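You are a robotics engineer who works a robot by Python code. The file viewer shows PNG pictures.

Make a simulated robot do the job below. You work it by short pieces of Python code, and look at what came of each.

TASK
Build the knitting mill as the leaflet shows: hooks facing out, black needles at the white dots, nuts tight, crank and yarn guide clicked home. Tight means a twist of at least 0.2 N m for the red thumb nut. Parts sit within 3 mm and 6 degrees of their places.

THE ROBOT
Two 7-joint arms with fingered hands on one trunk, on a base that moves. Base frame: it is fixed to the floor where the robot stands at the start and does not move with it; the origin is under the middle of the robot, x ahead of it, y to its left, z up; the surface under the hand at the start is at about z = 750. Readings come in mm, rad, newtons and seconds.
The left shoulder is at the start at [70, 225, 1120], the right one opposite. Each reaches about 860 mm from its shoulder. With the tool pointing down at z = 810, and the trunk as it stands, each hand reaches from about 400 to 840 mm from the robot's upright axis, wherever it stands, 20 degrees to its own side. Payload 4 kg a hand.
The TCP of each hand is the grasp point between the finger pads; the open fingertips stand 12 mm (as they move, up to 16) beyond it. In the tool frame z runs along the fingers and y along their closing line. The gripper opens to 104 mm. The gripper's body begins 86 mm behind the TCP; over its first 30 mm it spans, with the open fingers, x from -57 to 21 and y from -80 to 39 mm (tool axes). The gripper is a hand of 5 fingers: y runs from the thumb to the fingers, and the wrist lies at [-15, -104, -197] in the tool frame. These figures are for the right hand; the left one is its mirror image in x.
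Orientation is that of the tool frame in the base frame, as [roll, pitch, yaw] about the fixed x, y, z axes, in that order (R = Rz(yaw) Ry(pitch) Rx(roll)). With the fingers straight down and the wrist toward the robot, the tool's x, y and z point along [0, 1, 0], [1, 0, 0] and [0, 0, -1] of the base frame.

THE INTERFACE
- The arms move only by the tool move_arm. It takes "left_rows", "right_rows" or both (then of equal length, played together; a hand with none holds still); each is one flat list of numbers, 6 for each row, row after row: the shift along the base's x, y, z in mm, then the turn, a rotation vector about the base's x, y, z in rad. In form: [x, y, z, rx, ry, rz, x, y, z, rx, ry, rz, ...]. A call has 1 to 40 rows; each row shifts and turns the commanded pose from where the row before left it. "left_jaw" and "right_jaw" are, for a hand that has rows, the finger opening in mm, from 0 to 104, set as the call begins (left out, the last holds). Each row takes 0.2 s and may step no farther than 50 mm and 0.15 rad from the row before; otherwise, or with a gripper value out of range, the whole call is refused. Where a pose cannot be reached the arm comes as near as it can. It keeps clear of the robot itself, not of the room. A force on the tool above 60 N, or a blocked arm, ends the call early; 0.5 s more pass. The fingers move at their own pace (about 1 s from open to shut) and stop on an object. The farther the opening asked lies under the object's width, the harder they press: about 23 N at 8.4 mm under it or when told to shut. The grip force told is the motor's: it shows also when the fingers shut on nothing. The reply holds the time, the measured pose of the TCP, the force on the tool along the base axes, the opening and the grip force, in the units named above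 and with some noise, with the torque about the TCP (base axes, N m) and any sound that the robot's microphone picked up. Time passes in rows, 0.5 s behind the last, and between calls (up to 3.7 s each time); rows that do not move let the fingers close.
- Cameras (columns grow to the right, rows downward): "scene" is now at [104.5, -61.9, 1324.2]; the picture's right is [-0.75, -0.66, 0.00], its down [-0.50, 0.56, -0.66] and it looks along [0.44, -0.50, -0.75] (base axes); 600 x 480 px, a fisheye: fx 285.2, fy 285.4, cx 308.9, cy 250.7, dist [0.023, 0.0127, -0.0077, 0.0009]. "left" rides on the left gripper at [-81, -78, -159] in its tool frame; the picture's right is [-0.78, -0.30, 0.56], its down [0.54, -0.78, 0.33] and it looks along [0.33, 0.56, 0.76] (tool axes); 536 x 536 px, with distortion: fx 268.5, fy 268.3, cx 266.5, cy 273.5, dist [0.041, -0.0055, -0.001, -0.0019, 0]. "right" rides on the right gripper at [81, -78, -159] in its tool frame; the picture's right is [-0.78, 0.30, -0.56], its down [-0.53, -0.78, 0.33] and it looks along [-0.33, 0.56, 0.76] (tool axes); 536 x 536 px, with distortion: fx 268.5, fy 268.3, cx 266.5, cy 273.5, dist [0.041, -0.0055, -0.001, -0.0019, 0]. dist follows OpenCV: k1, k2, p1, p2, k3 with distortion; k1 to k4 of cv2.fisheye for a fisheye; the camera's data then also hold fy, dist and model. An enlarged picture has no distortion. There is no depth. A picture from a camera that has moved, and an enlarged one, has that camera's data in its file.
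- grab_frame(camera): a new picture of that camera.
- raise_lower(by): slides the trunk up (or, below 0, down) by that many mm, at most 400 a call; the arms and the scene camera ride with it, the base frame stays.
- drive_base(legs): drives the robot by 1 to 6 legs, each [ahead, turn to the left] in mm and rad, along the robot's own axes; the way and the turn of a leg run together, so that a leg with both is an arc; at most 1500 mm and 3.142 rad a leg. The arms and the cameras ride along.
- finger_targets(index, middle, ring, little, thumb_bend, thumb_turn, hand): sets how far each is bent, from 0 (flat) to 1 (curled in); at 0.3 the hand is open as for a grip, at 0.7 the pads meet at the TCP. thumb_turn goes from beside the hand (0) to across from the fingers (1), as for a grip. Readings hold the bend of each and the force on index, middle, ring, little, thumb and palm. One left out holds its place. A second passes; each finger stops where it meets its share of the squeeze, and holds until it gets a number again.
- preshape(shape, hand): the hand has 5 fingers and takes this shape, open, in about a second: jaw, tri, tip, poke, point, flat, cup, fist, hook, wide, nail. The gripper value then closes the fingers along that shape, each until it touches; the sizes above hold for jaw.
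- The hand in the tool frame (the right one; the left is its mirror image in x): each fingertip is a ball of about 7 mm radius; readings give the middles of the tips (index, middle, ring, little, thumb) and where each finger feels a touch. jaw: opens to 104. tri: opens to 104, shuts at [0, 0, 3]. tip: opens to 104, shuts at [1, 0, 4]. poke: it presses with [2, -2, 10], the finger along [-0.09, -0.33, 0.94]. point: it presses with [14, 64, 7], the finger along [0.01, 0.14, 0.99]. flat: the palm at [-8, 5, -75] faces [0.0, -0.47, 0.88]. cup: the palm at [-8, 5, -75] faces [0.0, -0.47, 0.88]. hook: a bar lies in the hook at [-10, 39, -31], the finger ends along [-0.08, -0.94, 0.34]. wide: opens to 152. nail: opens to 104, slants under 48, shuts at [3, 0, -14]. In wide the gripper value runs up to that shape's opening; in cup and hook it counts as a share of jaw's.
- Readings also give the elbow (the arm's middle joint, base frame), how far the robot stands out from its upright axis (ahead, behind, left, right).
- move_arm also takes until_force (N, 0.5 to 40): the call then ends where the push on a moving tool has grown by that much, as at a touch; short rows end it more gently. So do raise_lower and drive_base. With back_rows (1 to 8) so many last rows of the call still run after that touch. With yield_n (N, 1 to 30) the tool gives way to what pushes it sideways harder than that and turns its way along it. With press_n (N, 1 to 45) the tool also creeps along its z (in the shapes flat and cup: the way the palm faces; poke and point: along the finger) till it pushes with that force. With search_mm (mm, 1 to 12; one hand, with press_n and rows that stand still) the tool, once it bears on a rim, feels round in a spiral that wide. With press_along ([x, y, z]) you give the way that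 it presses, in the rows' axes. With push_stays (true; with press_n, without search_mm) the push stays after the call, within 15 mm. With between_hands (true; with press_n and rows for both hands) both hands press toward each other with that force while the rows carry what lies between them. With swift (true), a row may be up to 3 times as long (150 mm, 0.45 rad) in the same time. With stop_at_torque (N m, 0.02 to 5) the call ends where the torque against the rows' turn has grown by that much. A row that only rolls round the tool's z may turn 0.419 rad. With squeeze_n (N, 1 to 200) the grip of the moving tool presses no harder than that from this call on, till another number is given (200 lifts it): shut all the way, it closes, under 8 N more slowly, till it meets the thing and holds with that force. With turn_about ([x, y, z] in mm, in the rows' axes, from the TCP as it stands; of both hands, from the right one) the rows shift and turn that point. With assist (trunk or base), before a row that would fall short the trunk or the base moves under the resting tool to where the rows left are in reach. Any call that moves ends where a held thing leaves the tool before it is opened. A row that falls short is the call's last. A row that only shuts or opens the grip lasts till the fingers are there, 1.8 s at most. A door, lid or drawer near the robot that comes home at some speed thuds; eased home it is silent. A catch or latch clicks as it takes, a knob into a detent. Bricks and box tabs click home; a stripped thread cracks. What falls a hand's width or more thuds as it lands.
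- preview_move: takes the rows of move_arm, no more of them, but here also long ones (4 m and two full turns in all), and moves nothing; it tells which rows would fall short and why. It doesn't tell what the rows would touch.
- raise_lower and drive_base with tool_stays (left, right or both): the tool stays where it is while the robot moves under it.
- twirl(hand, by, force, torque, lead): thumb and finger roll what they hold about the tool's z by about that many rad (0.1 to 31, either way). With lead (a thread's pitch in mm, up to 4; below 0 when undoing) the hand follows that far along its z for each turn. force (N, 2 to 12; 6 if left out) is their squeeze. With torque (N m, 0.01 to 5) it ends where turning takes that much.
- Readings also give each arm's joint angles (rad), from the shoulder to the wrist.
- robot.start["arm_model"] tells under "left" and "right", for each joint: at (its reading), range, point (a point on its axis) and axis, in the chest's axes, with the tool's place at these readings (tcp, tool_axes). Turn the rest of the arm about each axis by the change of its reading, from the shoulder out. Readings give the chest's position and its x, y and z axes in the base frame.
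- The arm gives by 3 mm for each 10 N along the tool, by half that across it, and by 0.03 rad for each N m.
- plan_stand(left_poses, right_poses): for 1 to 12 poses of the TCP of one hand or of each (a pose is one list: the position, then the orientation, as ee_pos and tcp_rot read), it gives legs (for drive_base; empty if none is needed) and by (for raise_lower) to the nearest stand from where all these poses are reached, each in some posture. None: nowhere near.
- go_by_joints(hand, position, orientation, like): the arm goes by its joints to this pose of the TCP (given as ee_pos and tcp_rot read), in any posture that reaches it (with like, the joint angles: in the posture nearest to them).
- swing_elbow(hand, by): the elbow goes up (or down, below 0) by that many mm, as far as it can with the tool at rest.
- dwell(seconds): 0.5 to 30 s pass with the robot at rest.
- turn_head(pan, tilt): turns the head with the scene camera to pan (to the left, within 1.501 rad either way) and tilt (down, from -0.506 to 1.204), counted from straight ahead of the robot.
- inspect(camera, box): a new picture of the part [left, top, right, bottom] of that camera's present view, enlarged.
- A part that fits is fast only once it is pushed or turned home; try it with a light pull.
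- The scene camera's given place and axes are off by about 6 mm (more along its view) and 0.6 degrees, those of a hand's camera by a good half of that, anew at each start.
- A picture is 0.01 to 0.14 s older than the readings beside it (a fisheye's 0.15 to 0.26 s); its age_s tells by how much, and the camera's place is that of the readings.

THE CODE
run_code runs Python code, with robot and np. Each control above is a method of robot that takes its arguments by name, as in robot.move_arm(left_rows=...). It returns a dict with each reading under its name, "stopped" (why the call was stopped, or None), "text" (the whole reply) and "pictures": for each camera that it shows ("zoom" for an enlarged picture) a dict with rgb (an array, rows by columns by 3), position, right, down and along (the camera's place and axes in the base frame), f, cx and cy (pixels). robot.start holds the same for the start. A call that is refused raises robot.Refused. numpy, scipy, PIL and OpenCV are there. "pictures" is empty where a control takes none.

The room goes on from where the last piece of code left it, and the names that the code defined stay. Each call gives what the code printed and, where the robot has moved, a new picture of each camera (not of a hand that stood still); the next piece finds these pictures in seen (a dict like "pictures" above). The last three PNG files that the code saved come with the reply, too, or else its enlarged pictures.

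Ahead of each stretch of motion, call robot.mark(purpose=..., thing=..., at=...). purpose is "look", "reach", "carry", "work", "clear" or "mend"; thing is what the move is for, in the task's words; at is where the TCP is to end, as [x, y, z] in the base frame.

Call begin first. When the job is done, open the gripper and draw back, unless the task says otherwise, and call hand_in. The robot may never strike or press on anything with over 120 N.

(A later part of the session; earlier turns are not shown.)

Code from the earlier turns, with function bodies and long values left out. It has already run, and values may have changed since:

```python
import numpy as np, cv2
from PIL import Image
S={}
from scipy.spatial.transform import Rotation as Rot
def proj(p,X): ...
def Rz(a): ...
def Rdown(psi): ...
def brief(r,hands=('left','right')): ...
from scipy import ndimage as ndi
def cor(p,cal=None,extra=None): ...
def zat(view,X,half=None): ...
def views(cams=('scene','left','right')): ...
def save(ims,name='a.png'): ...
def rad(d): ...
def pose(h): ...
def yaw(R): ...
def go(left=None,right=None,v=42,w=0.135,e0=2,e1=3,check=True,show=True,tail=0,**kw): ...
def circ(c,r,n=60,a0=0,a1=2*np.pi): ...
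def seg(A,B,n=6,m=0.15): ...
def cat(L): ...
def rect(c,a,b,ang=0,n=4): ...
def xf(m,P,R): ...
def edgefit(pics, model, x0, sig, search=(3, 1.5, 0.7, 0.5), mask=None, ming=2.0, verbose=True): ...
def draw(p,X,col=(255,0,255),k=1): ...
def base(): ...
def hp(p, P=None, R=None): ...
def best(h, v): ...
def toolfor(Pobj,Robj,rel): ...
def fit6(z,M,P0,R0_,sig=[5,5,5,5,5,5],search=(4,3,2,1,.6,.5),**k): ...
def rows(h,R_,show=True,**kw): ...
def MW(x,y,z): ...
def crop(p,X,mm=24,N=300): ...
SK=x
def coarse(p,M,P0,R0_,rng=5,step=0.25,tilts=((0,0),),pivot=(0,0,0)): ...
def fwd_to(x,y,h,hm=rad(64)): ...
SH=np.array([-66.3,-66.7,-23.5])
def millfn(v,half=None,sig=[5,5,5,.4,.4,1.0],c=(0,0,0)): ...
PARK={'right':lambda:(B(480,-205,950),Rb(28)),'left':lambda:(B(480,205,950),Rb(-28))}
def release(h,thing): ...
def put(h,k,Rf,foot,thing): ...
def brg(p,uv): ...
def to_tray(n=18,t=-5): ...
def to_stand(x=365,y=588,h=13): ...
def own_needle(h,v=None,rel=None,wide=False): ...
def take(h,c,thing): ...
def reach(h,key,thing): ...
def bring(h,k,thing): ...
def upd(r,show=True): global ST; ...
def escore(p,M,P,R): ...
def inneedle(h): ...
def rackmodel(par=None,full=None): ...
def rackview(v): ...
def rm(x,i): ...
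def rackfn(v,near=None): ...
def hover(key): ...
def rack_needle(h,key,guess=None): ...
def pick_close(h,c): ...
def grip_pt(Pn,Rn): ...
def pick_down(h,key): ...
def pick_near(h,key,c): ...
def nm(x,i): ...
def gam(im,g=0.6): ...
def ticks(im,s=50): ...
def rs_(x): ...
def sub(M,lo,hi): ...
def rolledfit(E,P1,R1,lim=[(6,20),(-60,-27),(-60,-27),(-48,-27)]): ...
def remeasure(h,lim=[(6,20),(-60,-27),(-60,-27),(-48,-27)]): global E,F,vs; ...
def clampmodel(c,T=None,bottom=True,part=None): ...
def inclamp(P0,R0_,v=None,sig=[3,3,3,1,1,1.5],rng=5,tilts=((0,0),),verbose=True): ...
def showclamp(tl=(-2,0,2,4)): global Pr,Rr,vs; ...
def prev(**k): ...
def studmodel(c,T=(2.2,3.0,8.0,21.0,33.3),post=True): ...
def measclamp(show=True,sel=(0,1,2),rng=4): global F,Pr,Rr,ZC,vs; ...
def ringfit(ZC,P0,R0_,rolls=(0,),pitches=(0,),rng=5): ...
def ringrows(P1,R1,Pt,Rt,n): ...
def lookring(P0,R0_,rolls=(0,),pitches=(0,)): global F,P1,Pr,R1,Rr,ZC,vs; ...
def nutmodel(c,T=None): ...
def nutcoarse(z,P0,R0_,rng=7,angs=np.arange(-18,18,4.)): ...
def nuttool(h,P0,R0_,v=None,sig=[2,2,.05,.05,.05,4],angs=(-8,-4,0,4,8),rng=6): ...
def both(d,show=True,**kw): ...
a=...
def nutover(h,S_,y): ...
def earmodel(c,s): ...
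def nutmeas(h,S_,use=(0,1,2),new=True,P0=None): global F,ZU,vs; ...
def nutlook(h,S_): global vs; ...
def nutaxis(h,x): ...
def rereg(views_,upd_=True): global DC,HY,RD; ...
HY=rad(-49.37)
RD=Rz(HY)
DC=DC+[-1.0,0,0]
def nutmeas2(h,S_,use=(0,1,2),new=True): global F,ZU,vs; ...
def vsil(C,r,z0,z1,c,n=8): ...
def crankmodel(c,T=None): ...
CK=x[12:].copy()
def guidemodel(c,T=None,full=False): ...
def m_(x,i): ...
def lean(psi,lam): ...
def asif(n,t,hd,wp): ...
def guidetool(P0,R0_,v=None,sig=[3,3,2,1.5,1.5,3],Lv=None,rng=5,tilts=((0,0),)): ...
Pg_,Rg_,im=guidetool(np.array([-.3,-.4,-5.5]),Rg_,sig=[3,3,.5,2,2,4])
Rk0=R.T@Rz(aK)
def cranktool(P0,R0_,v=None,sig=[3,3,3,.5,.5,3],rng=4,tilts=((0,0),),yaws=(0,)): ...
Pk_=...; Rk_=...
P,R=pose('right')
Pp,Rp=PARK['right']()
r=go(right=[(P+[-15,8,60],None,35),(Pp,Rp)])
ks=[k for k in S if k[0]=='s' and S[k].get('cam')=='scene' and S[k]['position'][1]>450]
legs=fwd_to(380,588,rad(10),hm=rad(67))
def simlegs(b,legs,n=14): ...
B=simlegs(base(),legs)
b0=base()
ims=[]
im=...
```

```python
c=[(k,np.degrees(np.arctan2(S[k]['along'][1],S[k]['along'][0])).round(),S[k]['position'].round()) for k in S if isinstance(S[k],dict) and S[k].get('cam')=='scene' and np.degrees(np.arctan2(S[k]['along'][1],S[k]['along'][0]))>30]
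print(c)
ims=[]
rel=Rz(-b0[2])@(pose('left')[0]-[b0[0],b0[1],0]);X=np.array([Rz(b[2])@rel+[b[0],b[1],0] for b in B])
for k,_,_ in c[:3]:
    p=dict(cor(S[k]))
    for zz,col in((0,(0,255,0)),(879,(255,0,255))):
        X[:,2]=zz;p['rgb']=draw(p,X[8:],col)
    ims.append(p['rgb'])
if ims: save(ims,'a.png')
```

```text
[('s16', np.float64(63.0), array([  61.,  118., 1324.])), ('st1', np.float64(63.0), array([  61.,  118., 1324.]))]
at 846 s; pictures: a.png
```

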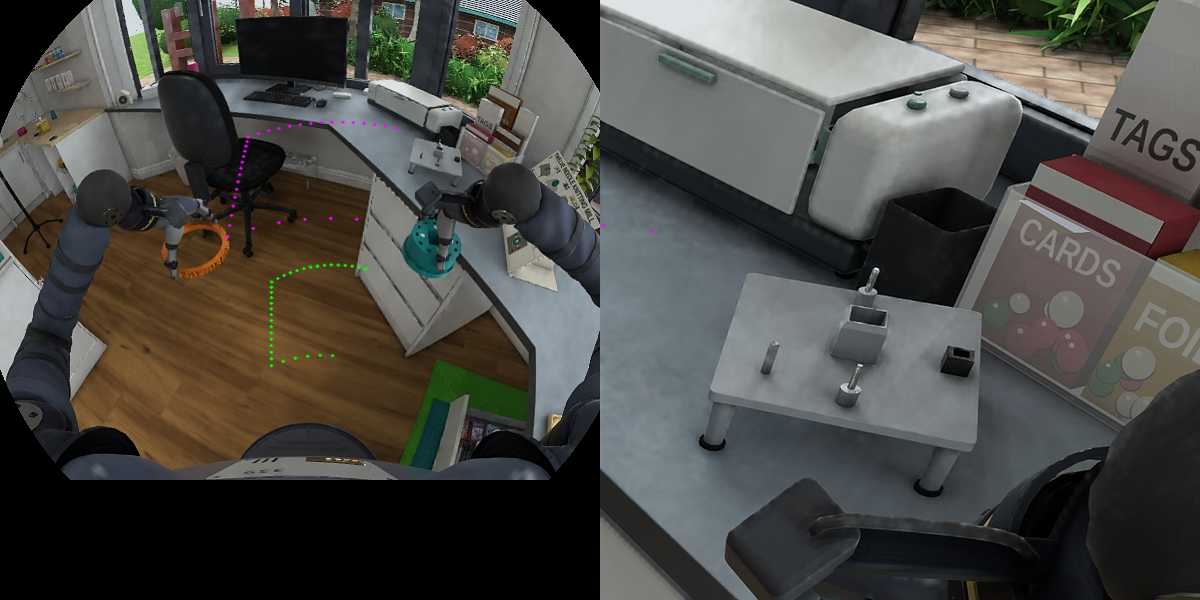

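```python
robot.mark(purpose='carry',thing='crank and yarn guide',at=MW(-66,-66,-22).round().tolist())
r=upd(robot.drive_base(legs=legs),False);brief(r,['left','right']);print(np.degrees(base()[2]))
```

```text
t=855.8 stopped=None base=[363.7, 595.6, 0.213] chest=[362.7, 596.4, 1119.4]
 left: [792.7, 893.5, 951.2] yaw=-16.2 tilt=0.1 F=[-0.4, 0.5, -0.8] T=[-0.02, -0.04, 0.02] gap=9.9 grip=10.3 ff=[8.2, 0.0, 0.0, 0.1, 8.2, 0.0] q=[1.77, 1.16, -1.7, 2.18, 1.3, -1.02, 0.64]
 right: [875.3, 496.1, 949.6] yaw=39.5 tilt=0.1 F=[0.1, -1.1, 0.5] T=[-0.02, -0.01, -0.01] gap=17.1 grip=10.0 ff=[3.3, 4.7, 0.0, 0.1, 7.3, 0.1] q=[1.87, 1.15, -1.81, 2.18, 1.31, -0.99, 0.66]
11.794230908114873
at 856 s; pictures: scene, right, left
```

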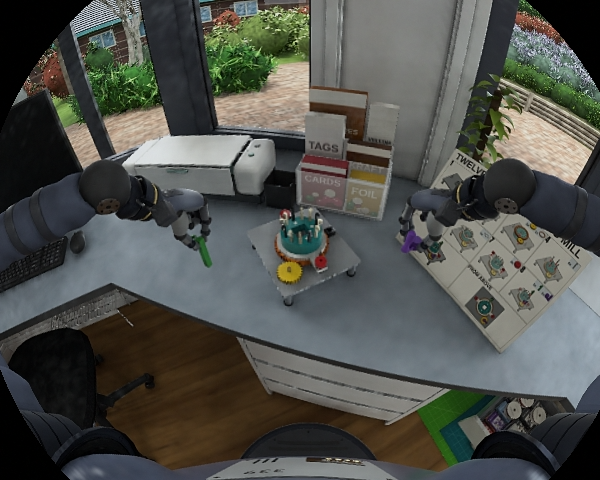

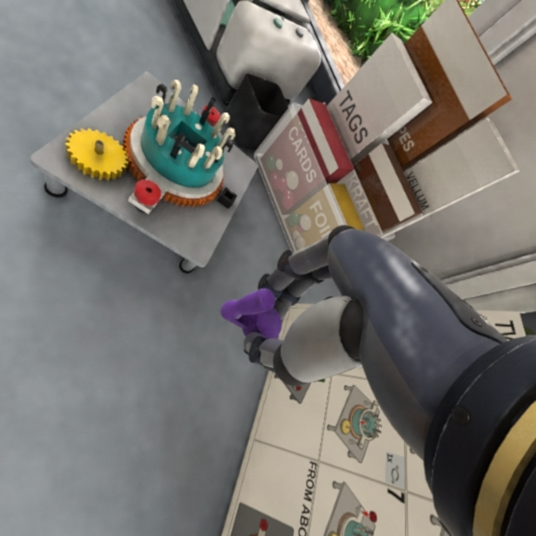

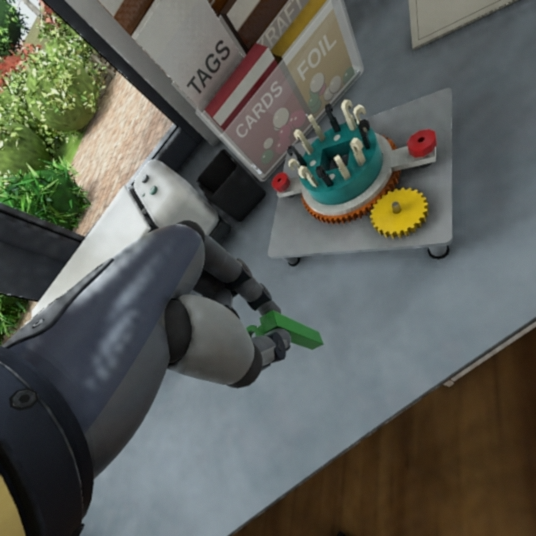

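```python
v=views()
o=rereg(v)
F=[millfn(x) for x in v]
for f in F: print(f.Pd-DC,np.degrees(np.arctan2(f.Rd[1,0],f.Rd[0,0])))
print(SH,SK)
zh=[f(zat(x,MW(*SH),45 if x[0]!='s' else 40)) for f,x in zip(F,v)]
zk=[f(zat(x,MW(*SK),45 if x[0]!='s' else 40)) for f,x in zip(F,v)]
ims=[draw(crop(z,SH,18,400),circ(SH,3.9,16)[0]) for z in zh]
ims2=[draw(crop(z,SK,22,400),cat([rect(SK,12.3,12.3,0,5),rect(SK,20.3,20.3,0,6)])[0]) for z in zk]
Image.fromarray(np.vstack([np.hstack(ims),np.hstack(ims2)])).save('a.png')
a=robot.inspect(camera='scene',box=[455,262,555,362])['pictures']['zoom']['rgb']
save([a],'b.png')
```

```text
s251 [-1.67  0.13  0.84] -49.23
l251 [-0.48  0.74  0.03] -49.59
r251 [ 2.23 -1.34  0.03] -49.39
[-1.6   0.15  0.77] -49.207519385337775
[-0.47  0.74  0.02] -49.5719549875553
[ 2.28 -1.36  0.06] -49.35962361713055
[-66.3 -66.7 -23.5] [ 79.31  -0.36 -35.9   12.34  12.23  20.48  20.12]
Traceback (most recent call last):
  File "code220", line 7, in <module>
    zk=[f(zat(x,MW(*SK),45 if x[0]!='s' else 40)) for f,x in zip(F,v)]
                ~~^^^^^
TypeError: MW() takes 3 positional arguments but 7 were given
at 856 s; pictures: 1791_zoom.png, 1792_zoom.png, 1793_zoom.png
```

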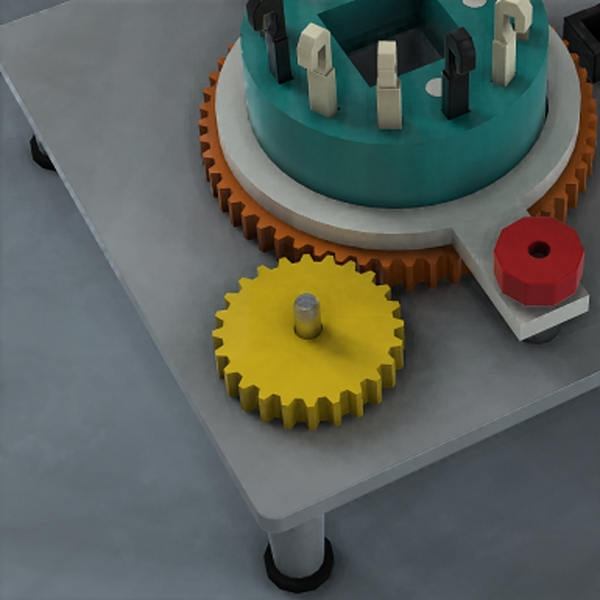

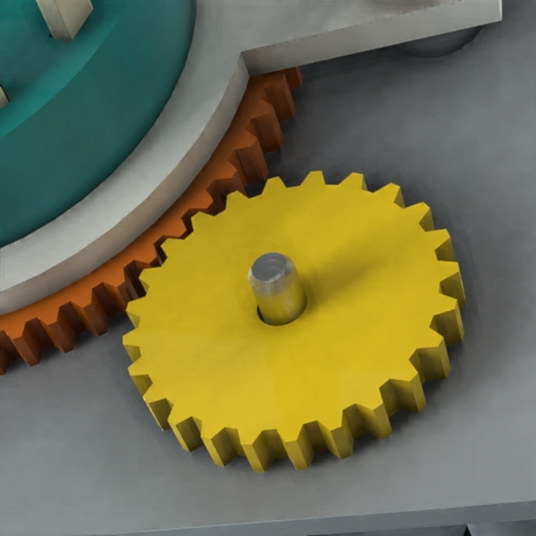

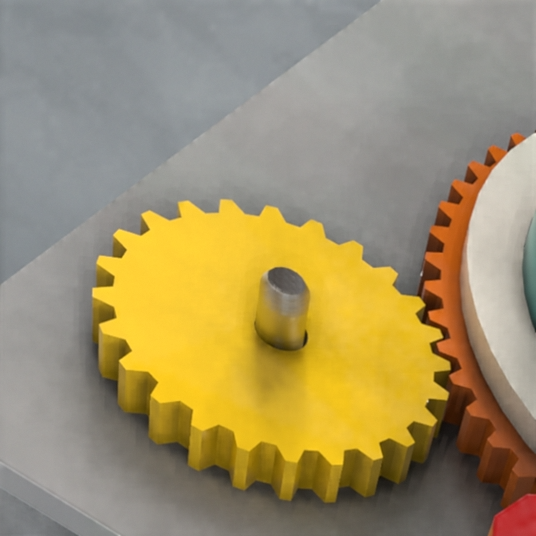

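```python
SKc=np.array(SK[:3]);SH=np.array(SH,float)
zk=[f(zat(x,MW(*SKc),45 if x[0]!='s' else 40)) for f,x in zip(F,v)]
def shaftmodel(c,T=(3.9,2.9,1.2,14.5)):
    r,rt,ch,H=T;L,az=vsil([0,0],r,-ch-.8,-H+1,c,10);return cat(L+[circ([0,0,0],rt,20)])
def mS(x,i):
    X,T=shaftmodel(zh[i]['position']-x[:3],(x[3],x[4],1.2,14.5));return X+x[:3],T
xs=edgefit(zh,mS,[-65.5,-65.7,-23.5,3.9,2.9],[2,2,2,.3,.3],search=(1.5,1,.5,.3),ming=1)
def sockmodel(x,c):
    a,b=x[3],x[4];L=[rect([0,0,0],a,a,0,8),rect([0,0,0],b,b,0,10)]
    X,T=cat(L);return X+x[:3],T
xk=edgefit(zk[::2],lambda x,i:sockmodel(x,None),[80,0.5,-35.9,12.3,20.3],[2,2,1,.3,.3],search=(1.5,1,.5,.3),ming=1)
ims=[draw(crop(z,xs[:3],18,400),mS(xs,i)[0]) for i,z in enumerate(zh)]
ims2=[draw(crop(z,xk[:3],22,400),sockmodel(xk,0)[0]) for z in zk]
Image.fromarray(np.vstack([np.hstack(ims),np.hstack(ims2)])).save('a.png')
a=robot.inspect(camera='scene',box=[455,262,555,362])['pictures']['zoom']['rgb']
b=robot.inspect(camera='scene',box=[495,270,555,330])['pictures']['zoom']['rgb']
save([a,b],'b.png')
```

```text
fit [-65.4  -66.89 -23.43   3.95   2.92] sd [0.01 0.02 0.03 0.01 0.02] n 120 inl 91
fit [ 80.2   -0.85 -35.58  12.39  20.23] sd [0.03 0.06 0.06 0.03 0.04] n 144 inl 119
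at 856 s; pictures: a.png, b.png
```

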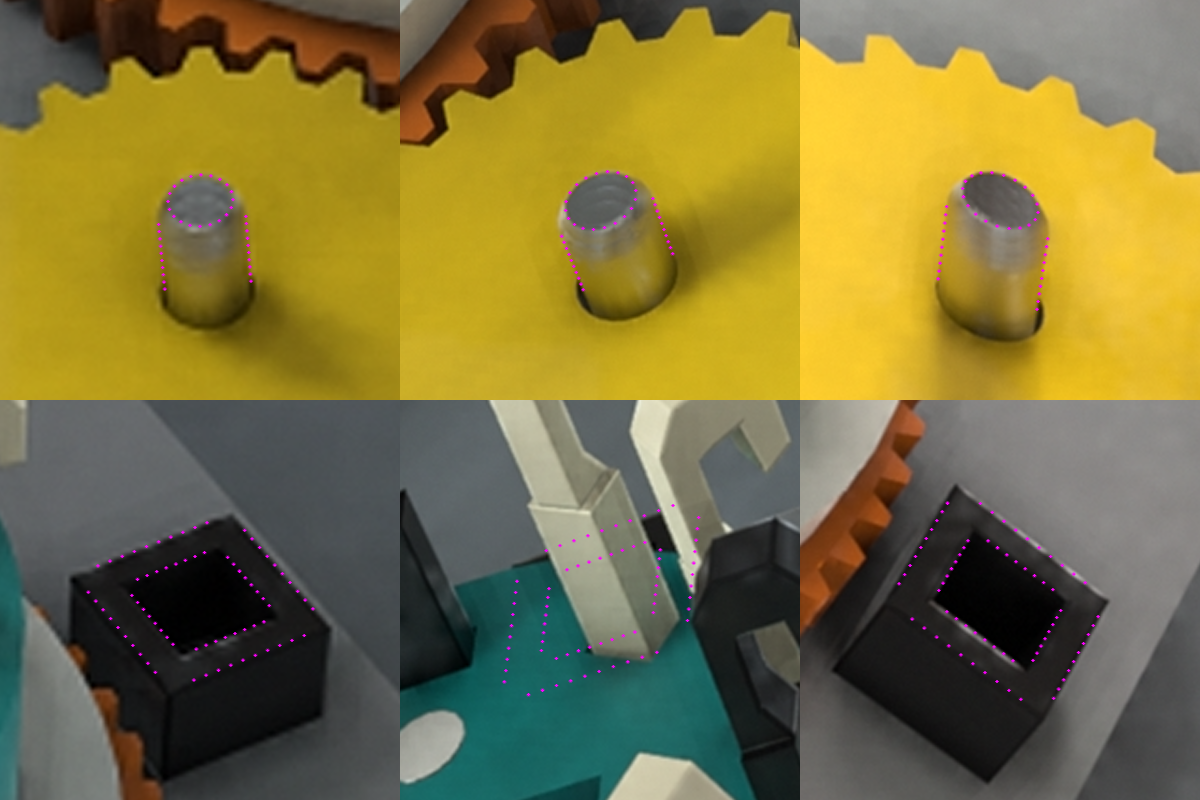

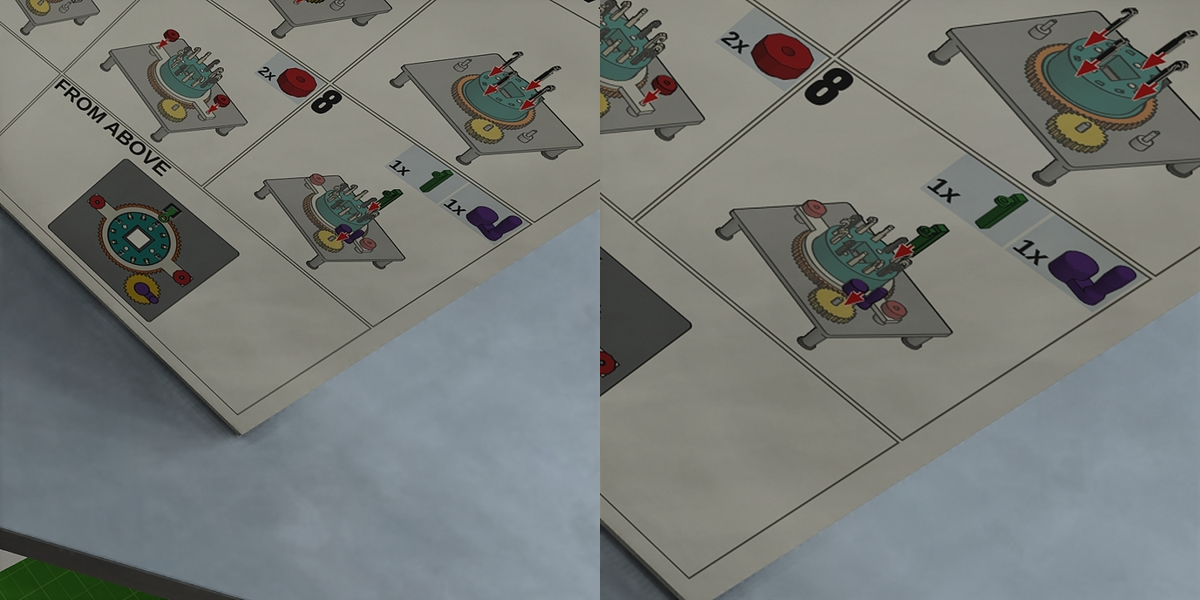

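```python
SH=np.array([-65.4,-66.9,-23.4]);SKc=np.array([80.2,-0.85,-35.6])
Pk_,Rk_,im=cranktool(Pk_,Rk_,v[2],sig=[3,3,1,3,3,5],rng=2,yaws=(-3,0,3),tilts=[(a,b) for a in(-3,0,3) for b in(-3,0,3)]);print(Pk_,np.degrees(Rot.from_matrix(Rk0.T@Rk_).as_rotvec()))
# add the scene view, placed in the tool frame
P,R=best('right',v[2])
def intool(z,P,R):
    z=cor(z);o=dict(z);o['position']=R.T@(z['position']-P)
    for k in('right','down','along'): o[k]=R.T@z[k]
    return o
zs=intool(zat(v[0],P+R@Pk_,40),P,R)
M=crankmodel(Rk_.T@(zs['position']-Pk_));P1,R1,s=coarse(zs,M,Pk_,Rk_,6,.3)
P2,R2,im2=fit6(zs,M,P1,R1,sig=[3,3,3,3,3,3],search=(1,.6,.4),ming=1,verbose=False);print(P2,np.degrees(Rot.from_matrix(Rk0.T@R2).as_rotvec()))
save([im,im2],'a.png')
RK=RD@Rz(rad(-90))
Ph,Rh=toolfor(MW(SH[0],SH[1],SH[2]+7+18.65),RK,(Pk_,Rk_));print(Ph,np.degrees(yaw(Rh)) if abs(yaw(Rh))<7 else yaw(Rh))
prev(right=[(Ph+[0,-60,85],Rdown(HY+2.4),40),(Ph+[0,0,20],Rh,15),(Ph+[0,0,-23],Rh)])
Rg=RD@Rz(np.pi);Pg2,Rg2=toolfor(MW(SKc[0],SKc[1],SKc[2]+76+6),Rg,(Pg_,Rg_));print(Pg2,yaw(Rg2))
prev(left=[(Pg2+[-30,30,90],Rg2,30),(Pg2+[0,0,-22],Rg2)])
```

```text
[-0.15  0.44 -5.7 ] [-1.01  5.78  5.4 ]
[  7.99  -3.3  -13.05] [-0.72  6.01  6.52]
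[859.54 741.29 852.17] 125.32036782259634
every row is in reach
[1003.69  673.9   897.67] 0.7024521014591719
every row is in reach
at 856 s; pictures: scene, a.png
```

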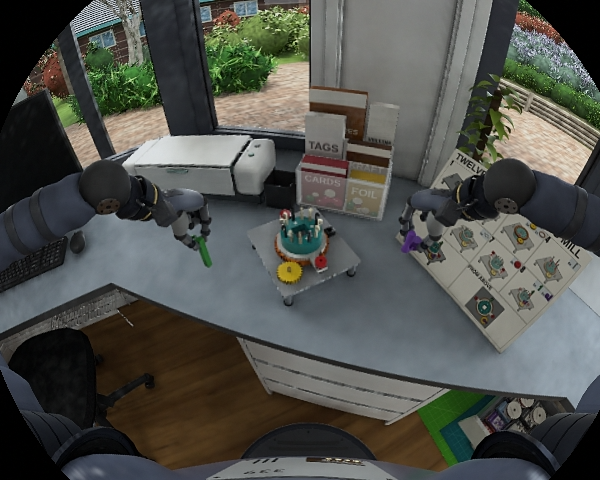

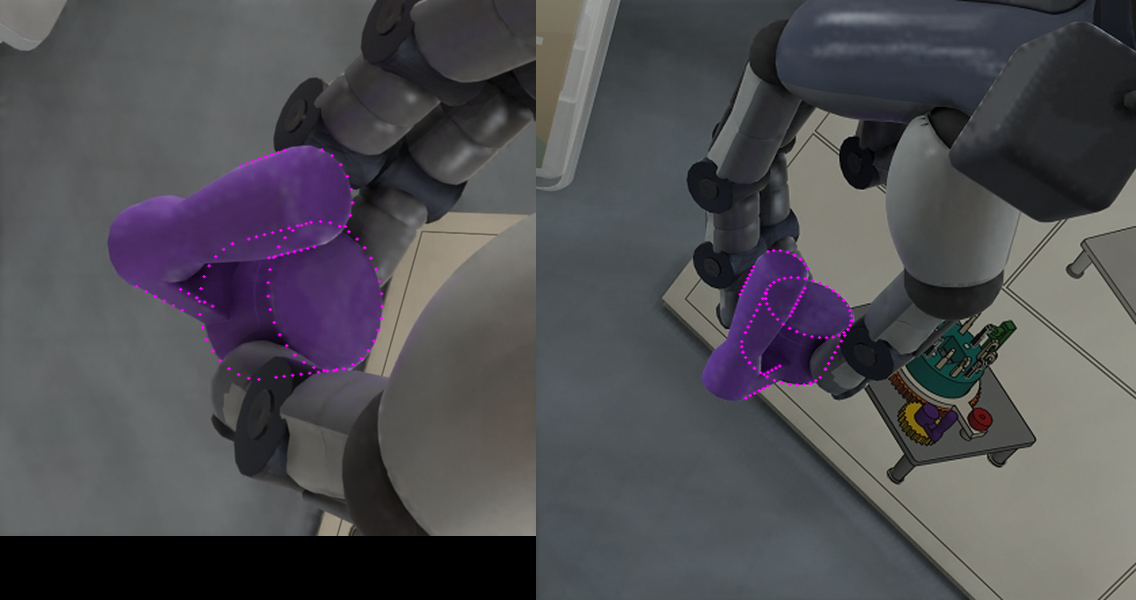

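```python
Pk_=np.array([-0.2,0.3,-5.5])
Ph,Rh=toolfor(MW(SH[0],SH[1],SH[2]+7+18.65),RK,(Pk_,Rk_))
robot.mark(purpose='carry',thing='crank',at=(Ph+[0,0,-20]).round().tolist())
r=go(right=[(Ph+[0,-60,85],Rdown(HY+2.4),40),(Ph+[0,0,22],Rh,15),(Ph,Rh)],e1=4)
v=views()
Fs=millfn(v[0]);Fl=millfn(v[1]);print(Fs.Pd-DC,Fl.Pd-DC)
X=MW(SH[0],SH[1],SH[2]+12)
zs=Fs(zat(v[0],X,40));zl=Fl(zat(v[1],X,45));zr=zat(v[2],X,65)
save([zs['rgb'],zl['rgb'],zr['rgb']],'a.png');save([Fs.im,Fl.im],'b.png')
```

```text
t=859.2 stopped=None base=[363.7, 595.6, 0.213] chest=[364.1, 596.3, 1116.4]
 right: [860.9, 742.9, 853.1] yaw=125.1 tilt=6.3 F=[-0.4, 0.7, 0.3] T=[-0.01, 0.0, 0.0] gap=15.1 grip=10.2 ff=[3.4, 5.4, 0.1, 0.0, 8.0, 0.0] q=[1.46, 0.34, -1.6, 1.41, 1.96, -1.06, -1.09]
 right joints allow a turn about the tool's z of: [3.316, -2.094]
[ 4.19  0.29 -5.72] [-0.23  0.58 -0.52]
at 859 s; pictures: scene, right, a.png, b.png
```

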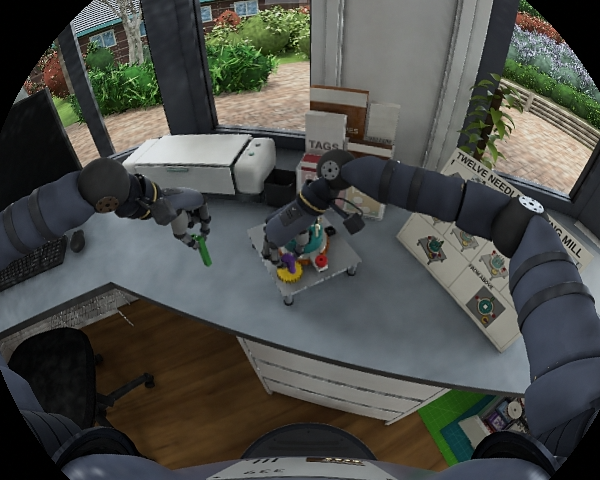

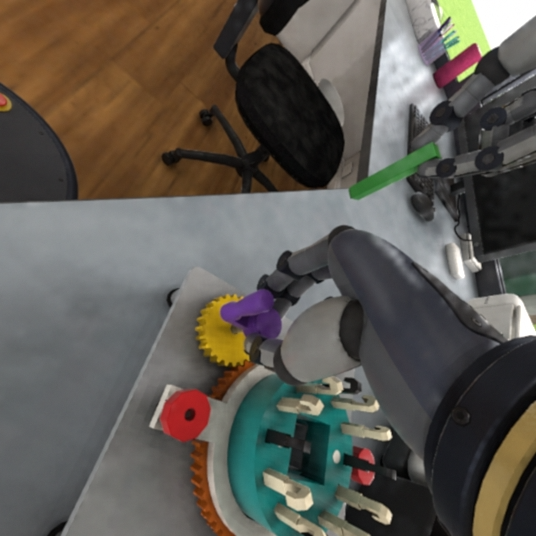

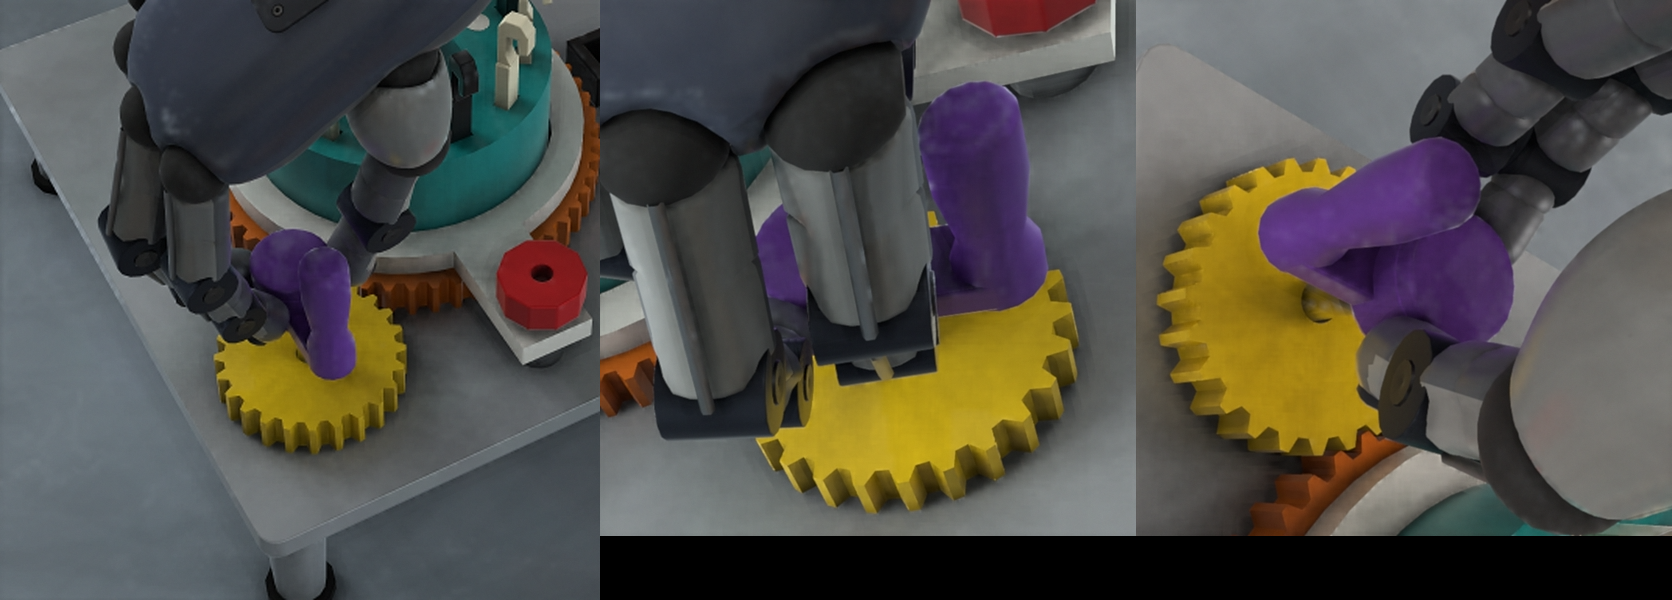

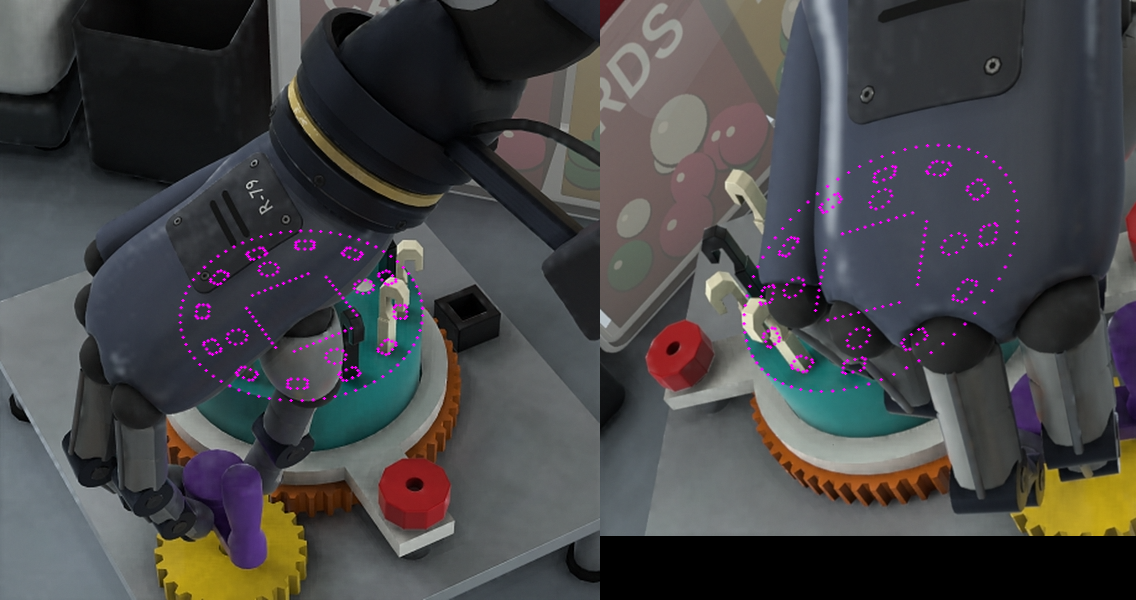

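```python
def pinmodel(x,N=24):
    cx,cy,cz,ph,rt,rr,wt,wr=x;L=[]
    for k in range(N):
        Q=Rz(rad(ph)+2*np.pi*k/N);c=np.array([cx,cy,cz])
        a,b,c2,d=[c+Q@np.array(p) for p in([rr,-wr,0],[rt,-wt,0],[rt,wt,0],[rr,wr,0])]
        L+=[seg(a,b,2,.3),seg(b,c2,1,.5),seg(c2,d,2,.3)]
    return cat(L)
# radius profile of the yellow top in the unobstructed right view
z=zh[2];ang=np.arange(0,360,.25);rr_=np.arange(18,34,.1)
G=np.stack([SH[0]+np.outer(rr_,np.cos(rad(ang))),SH[1]+np.outer(rr_,np.sin(rad(ang))),np.full((len(rr_),len(ang)),-38.)],-1)
outs=[]
for z in zh:
    uv=proj(z,G.reshape(-1,3)).reshape(len(rr_),len(ang),2).astype(np.float32);outs.append(cv2.remap(np.ascontiguousarray(z['rgb']),uv[...,0],uv[...,1],cv2.INTER_LINEAR))
Image.fromarray(np.vstack(outs)).save('a.png')
```

```text
at 859 s; pictures: a.png
```

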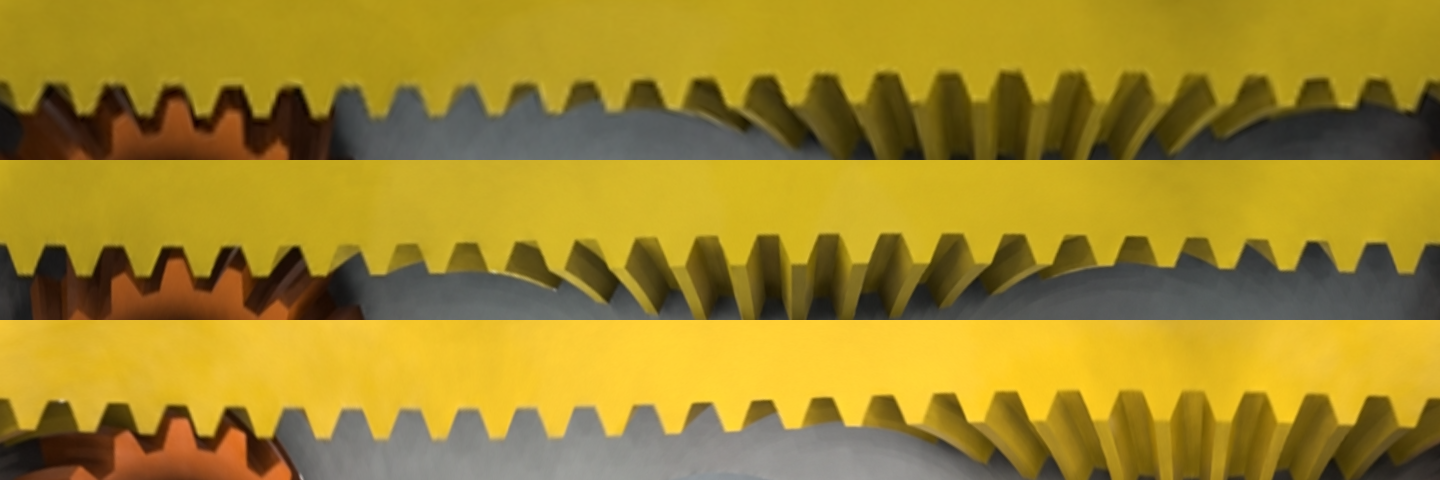

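```python
xp=edgefit(zh,lambda x,i:pinmodel(x),[SH[0],SH[1],-37.3,6.3,29,26,.9,2.3],[1,1,1,1,.5,.5,.3,.3],search=(1,.6,.4,.3),ming=1)
PM=pinmodel(xp);PMc=(PM[0]-xp[:3],PM[1])
def tomill(z):
    z=cor(z);o=dict(z);o['position']=RD.T@(z['position']-DC)
    for k in('right','down','along'): o[k]=RD.T@z[k]
    return o
def yellowmask(p,e,X):
    im=p['rgb'].astype(float);y=((im[...,0]+im[...,1])/2-im[...,2]>55)&(im[...,1]>.7*im[...,0]);y=ndi.binary_dilation(y,iterations=4)
    H,W_=y.shape;return y[np.clip(e[:,1].round().astype(int),0,H-1),np.clip(e[:,0].round().astype(int),0,W_-1)]
def regpin(z,sig=[2.5,2.5,2.5,.4,.4,.6]):
    q=tomill(z);P1,R1,s=coarse(q,PMc,xp[:3],np.eye(3),4,.25)
    Pd,Rd,im=fit6(q,PMc,P1,R1,sig=sig,search=(.8,.5,.4),mask=yellowmask,ming=1.5,verbose=False)
    o=dict(q);o['position']=Rd.T@(q['position']-Pd)+xp[:3]
    for k in('right','down','along'): o[k]=Rd.T@q[k]
    print(z['cam'],'shift',Pd-xp[:3],np.degrees(Rot.from_matrix(Rd).as_rotvec()))
    return o,im
def cranklook(v,X,P0=None,R0_=None,use=(0,1,2),T=None):
    Z=[regpin(zat(x,X,h)) for x,h in zip(v,(40,45,65))];zz=[Z[i][0] for i in use]
    P,R=best('right',v[2]);P0=RD.T@(P+R@Pk_-DC) if P0 is None else P0;R0_=RD.T@R@Rk_ if R0_ is None else R0_;print('kin',P0-SH)
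    def pm(p,e,X):
        im=p['rgb'].astype(float);y=(im[...,2]-im[...,1]>18)&(im[...,0]-im[...,1]>8);y=ndi.binary_dilation(y,iterations=3)
        H,W_=y.shape;return y[np.clip(e[:,1].round().astype(int),0,H-1),np.clip(e[:,0].round().astype(int),0,W_-1)]
    def m(x,i):
        R=Rot.from_rotvec(rad(x[3:6])).as_matrix()@R0_
        return xf(crankmodel(R0_.T@(zz[i]['position']-P0),CK*x[6]),x[:3],R)
    x=edgefit(zz,m,[*P0,0,0,0,1.0],[3,3,3,4,4,4,.02],search=(3,2,1.2,.7,.5,.4),mask=pm,ming=1)
    R=Rot.from_rotvec(rad(x[3:6])).as_matrix()@R0_;bot=x[:3]-R[:,2]*CK[1]*x[6]
    print('bottom-SH',bot-SH,'axis',R[:,2],'yaw',np.degrees(np.arctan2(R[1,0],R[0,0])))
    save([draw(crop(q,x[:3]+[0,-8,-3],38,536),m(x,i)[0]) for i,q in enumerate(zz)],'a.png');save([z[1] for z in Z],'b.png')
    return x[:3],R,bot
Pc_,Rc_,bot=cranklook(v,X)
```

```text
fit [-65.34 -66.5  -37.41   5.12  28.92  25.91   0.97   2.22] sd [0.01 0.01 0.02 0.02 0.01 0.41 0.02 0.17] n 360 inl 352
scene shift [-0.32 -1.2   0.38] [-0.1   0.03  0.03]
left shift [-1.08  0.25 -0.05] [-0.14  0.09 -0.07]
right shift [ 2.45  0.21 -1.54] [-0.13 -0.22 -0.06]
kin [ 0.57  2.2  26.35]
fit [-67.12 -62.14   0.96   1.43  -0.87  -0.37   1.02] sd [0.03 0.03 0.03 0.06 0.07 0.09 0.  ] n 195 inl 119
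bottom-SH [-1.38  5.24  5.37] axis [-0.02 -0.02  1.  ] yaw -90.60840311993353
at 859 s; pictures: a.png, b.png
```

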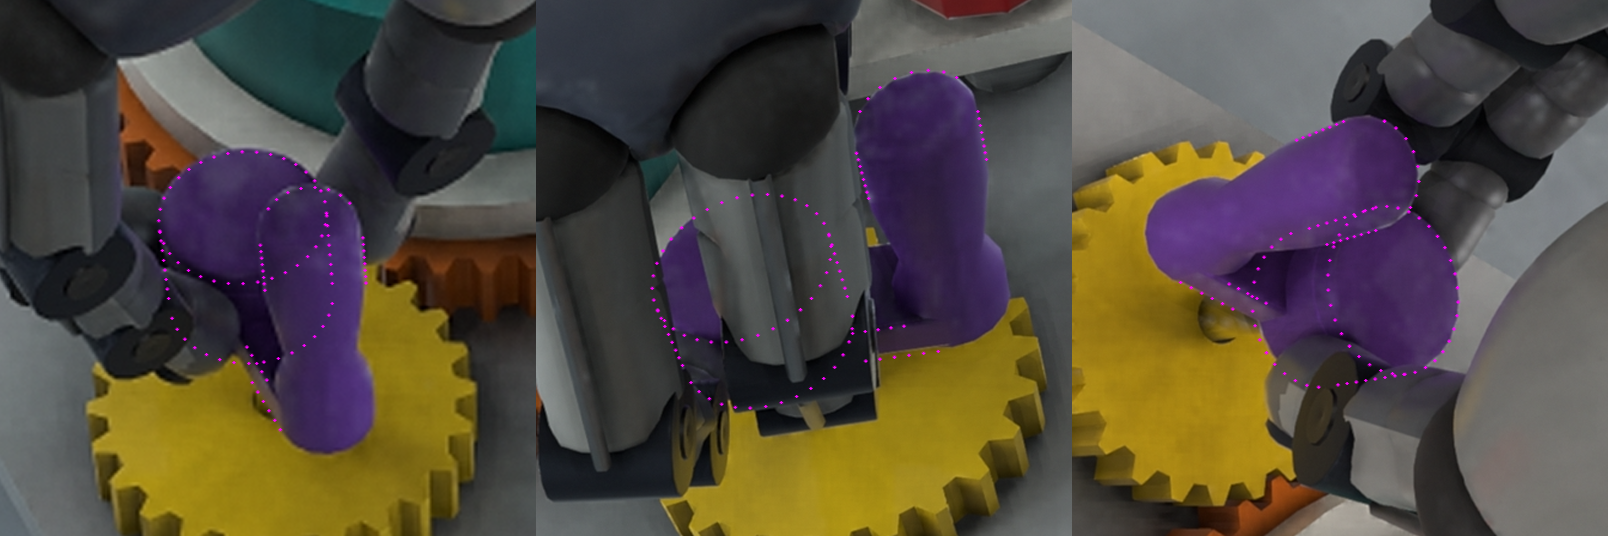

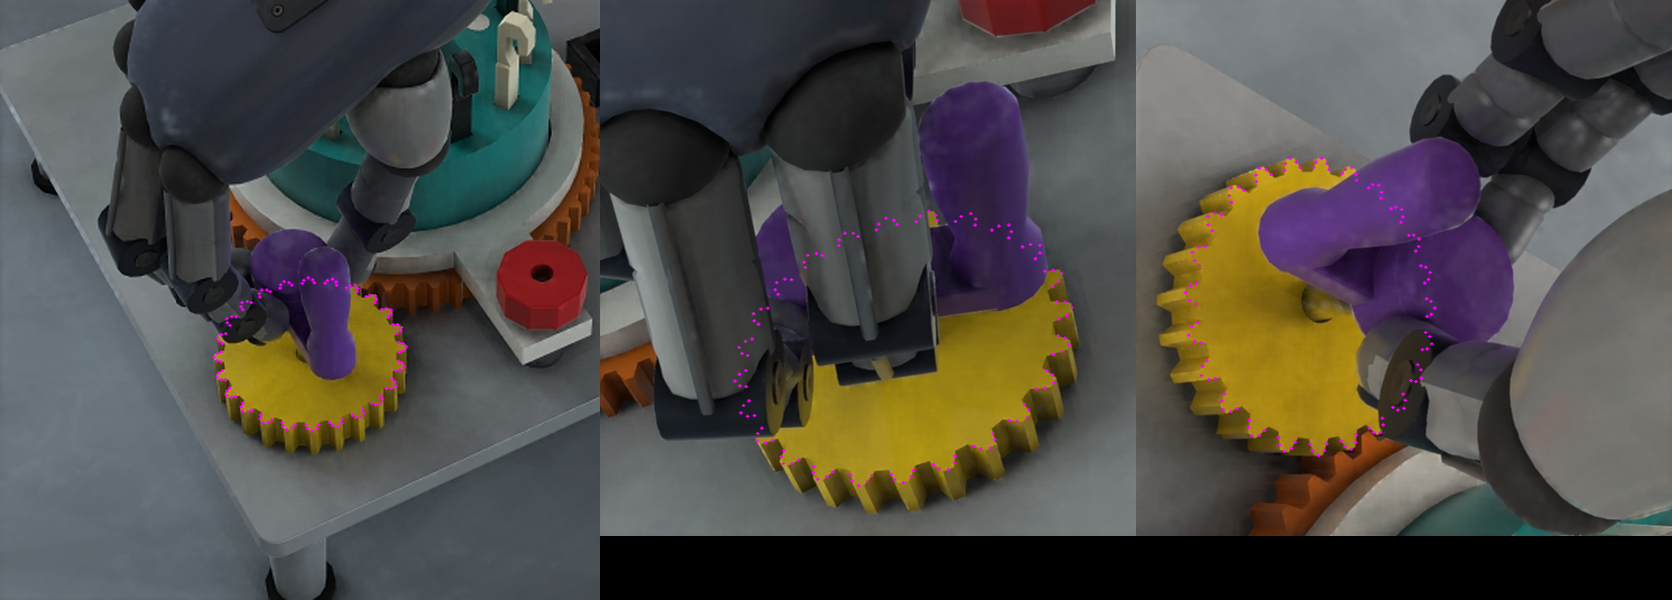

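```python
def fixrow(h,pt,Robj,pt2,Rwant):
    # mill-frame correction of a held part -> one row (base axes)
    P,R=pose(h);dR=Rwant@Robj.T;Pm=RD.T@(P-DC);Pn=np.array(pt2)+dR@(Pm-pt)
    return np.r_[RD@(Pn-Pm),RD@Rot.from_matrix(dR).as_rotvec()]
rw=fixrow('right',bot,Rc_,SH+[0,0,2.2],Rz(rad(-90.4)));print(rw)
r=rows('right',[rw*.5,rw*.5])
v=views();X=MW(SH[0],SH[1],SH[2]+8)
Pc_,Rc_,bot=cranklook(v,X,SH+[0,0,2.2+19],Rz(rad(-90.4)))
```

```text
[-2.59 -4.42 -3.14 -0.    0.03  0.  ]
t=859.9 stopped=None base=[363.7, 595.6, 0.213] chest=[362.9, 595.4, 1117.8]
 right: [859.5, 737.4, 850.1] yaw=125.5 tilt=4.7 F=[0.1, 0.7, -0.9] T=[-0.03, 0.01, 0.02] gap=15.1 grip=9.6 ff=[3.5, 5.4, 0.0, 0.0, 8.1, 0.0] q=[1.45, 0.34, -1.6, 1.39, 2.0, -1.07, -1.12]
 right joints allow a turn about the tool's z of: [0.698, -2.094]
scene shift [-0.19 -1.15  0.47] [-0.11 -0.04 -0.05]
left shift [-1.31  0.29  0.1 ] [-0.24  0.11 -0.12]
right shift [ 0.89 -0.25 -0.65] [-0.03 -0.23 -0.16]
kin [ 0.   0.  21.2]
fit [-64.63 -66.89  -1.1    0.46  -1.01   0.86   0.99] sd [0.03 0.03 0.03 0.05 0.08 0.1  0.  ] n 212 inl 121
bottom-SH [1.1  0.16 3.76] axis [-0.02 -0.01  1.  ] yaw -89.53112248200404
at 860 s; pictures: scene, right, a.png, b.png
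```

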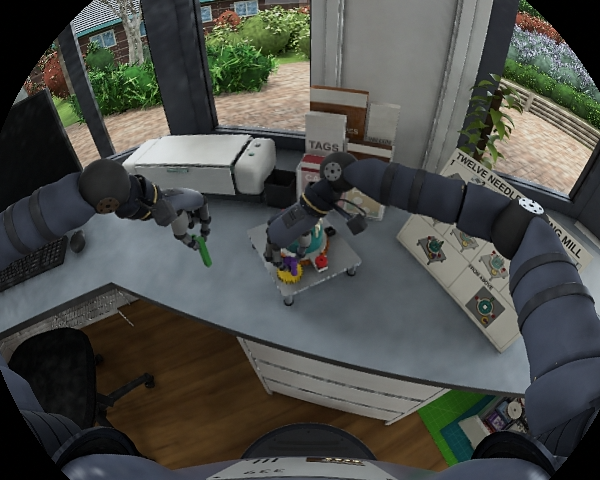

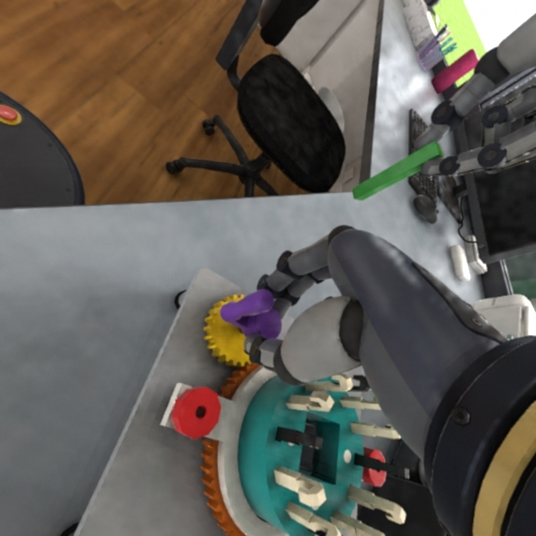

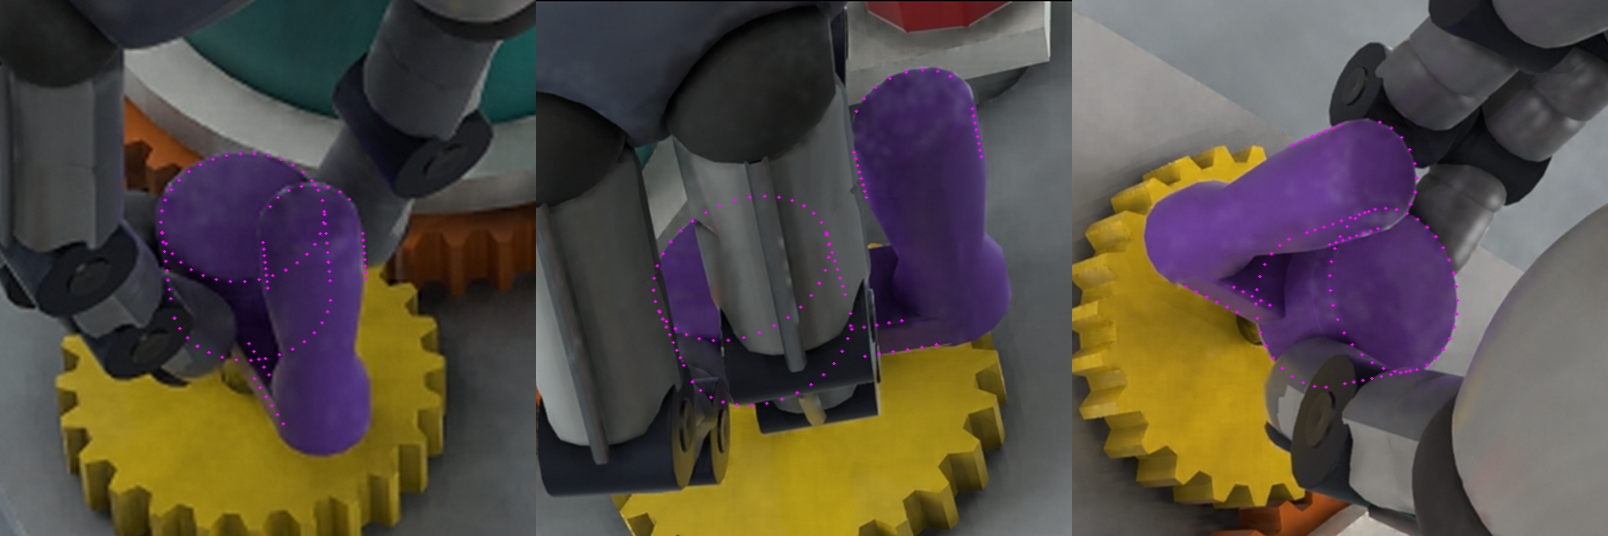

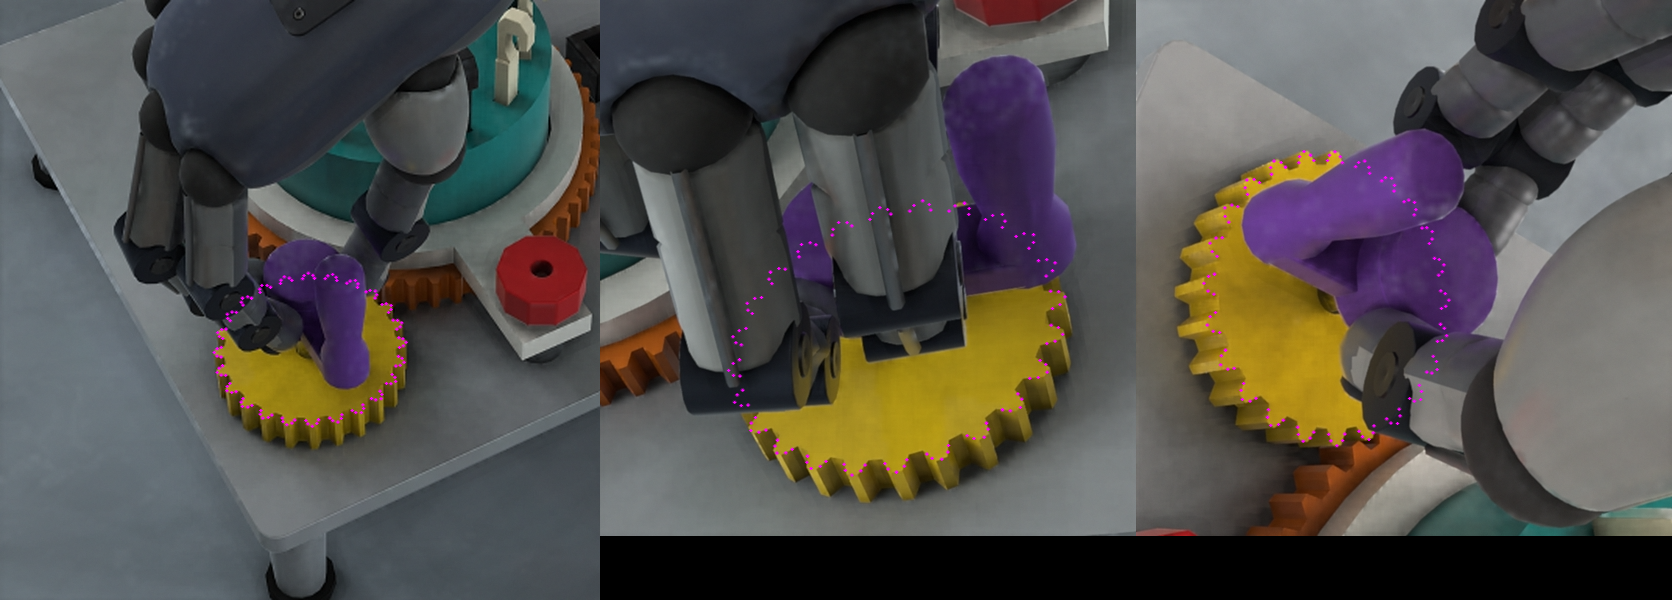

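```python
d=RD@np.array([-0.9,-0.1,-1.5]);P0c=pose('right')[0].copy()
r=rows('right',[list(d)]+[[0,0,-2]]*8,until_force=4)
print(pose('right')[0]-P0c,r['text'].split('\n')[0][:300],[l for l in r['text'].split('\n') if 'sound' in l.lower() or 'click' in l.lower()])
v=views();X=MW(SH[0],SH[1],SH[2]+2);dz=(pose('right')[0]-P0c)[2]
Pc_,Rc_,bot=cranklook(v,X,np.r_[SH[:2],Pc_[2]+dz],Rz(rad(-90.)))
```

```text
t=862.1 stopped=None base=[363.7, 595.6, 0.213] chest=[362.7, 595.2, 1117.9]
 right: [858.9, 739.0, 833.7] yaw=125.5 tilt=4.8 F=[0.8, -1.8, 2.7] T=[-0.01, -0.01, -0.01] gap=15.2 grip=10.3 ff=[3.6, 5.2, 0.1, 0.1, 9.2, 0.0] q=[1.42, 0.33, -1.61, 1.38, 1.98, -1.05, -1.13]
 right joints allow a turn about the tool's z of: [0.698, -2.094]
[ -0.6   1.6 -16.4] time_s: 862.1 []
scene shift [ 0.06 -1.09  0.16] [-0.03 -0.17 -0.06]
left shift [-4.3  -0.59 -2.58] [ 0.19  0.12 -0.  ]
right shift [ 1.33  1.35 -1.36] [ 0.15 -0.02 -0.1 ]
kin [0.  0.  5.9]
fit [-65.74 -67.4  -17.28  -0.22   1.14  -1.11   1.01] sd [0.03 0.03 0.04 0.05 0.09 0.11 0.  ] n 182 inl 99
bottom-SH [ -0.72  -0.56 -12.66] axis [0.02 0.   1.  ] yaw -91.11142395306774
at 862 s; pictures: scene, right, a.png, b.png
```

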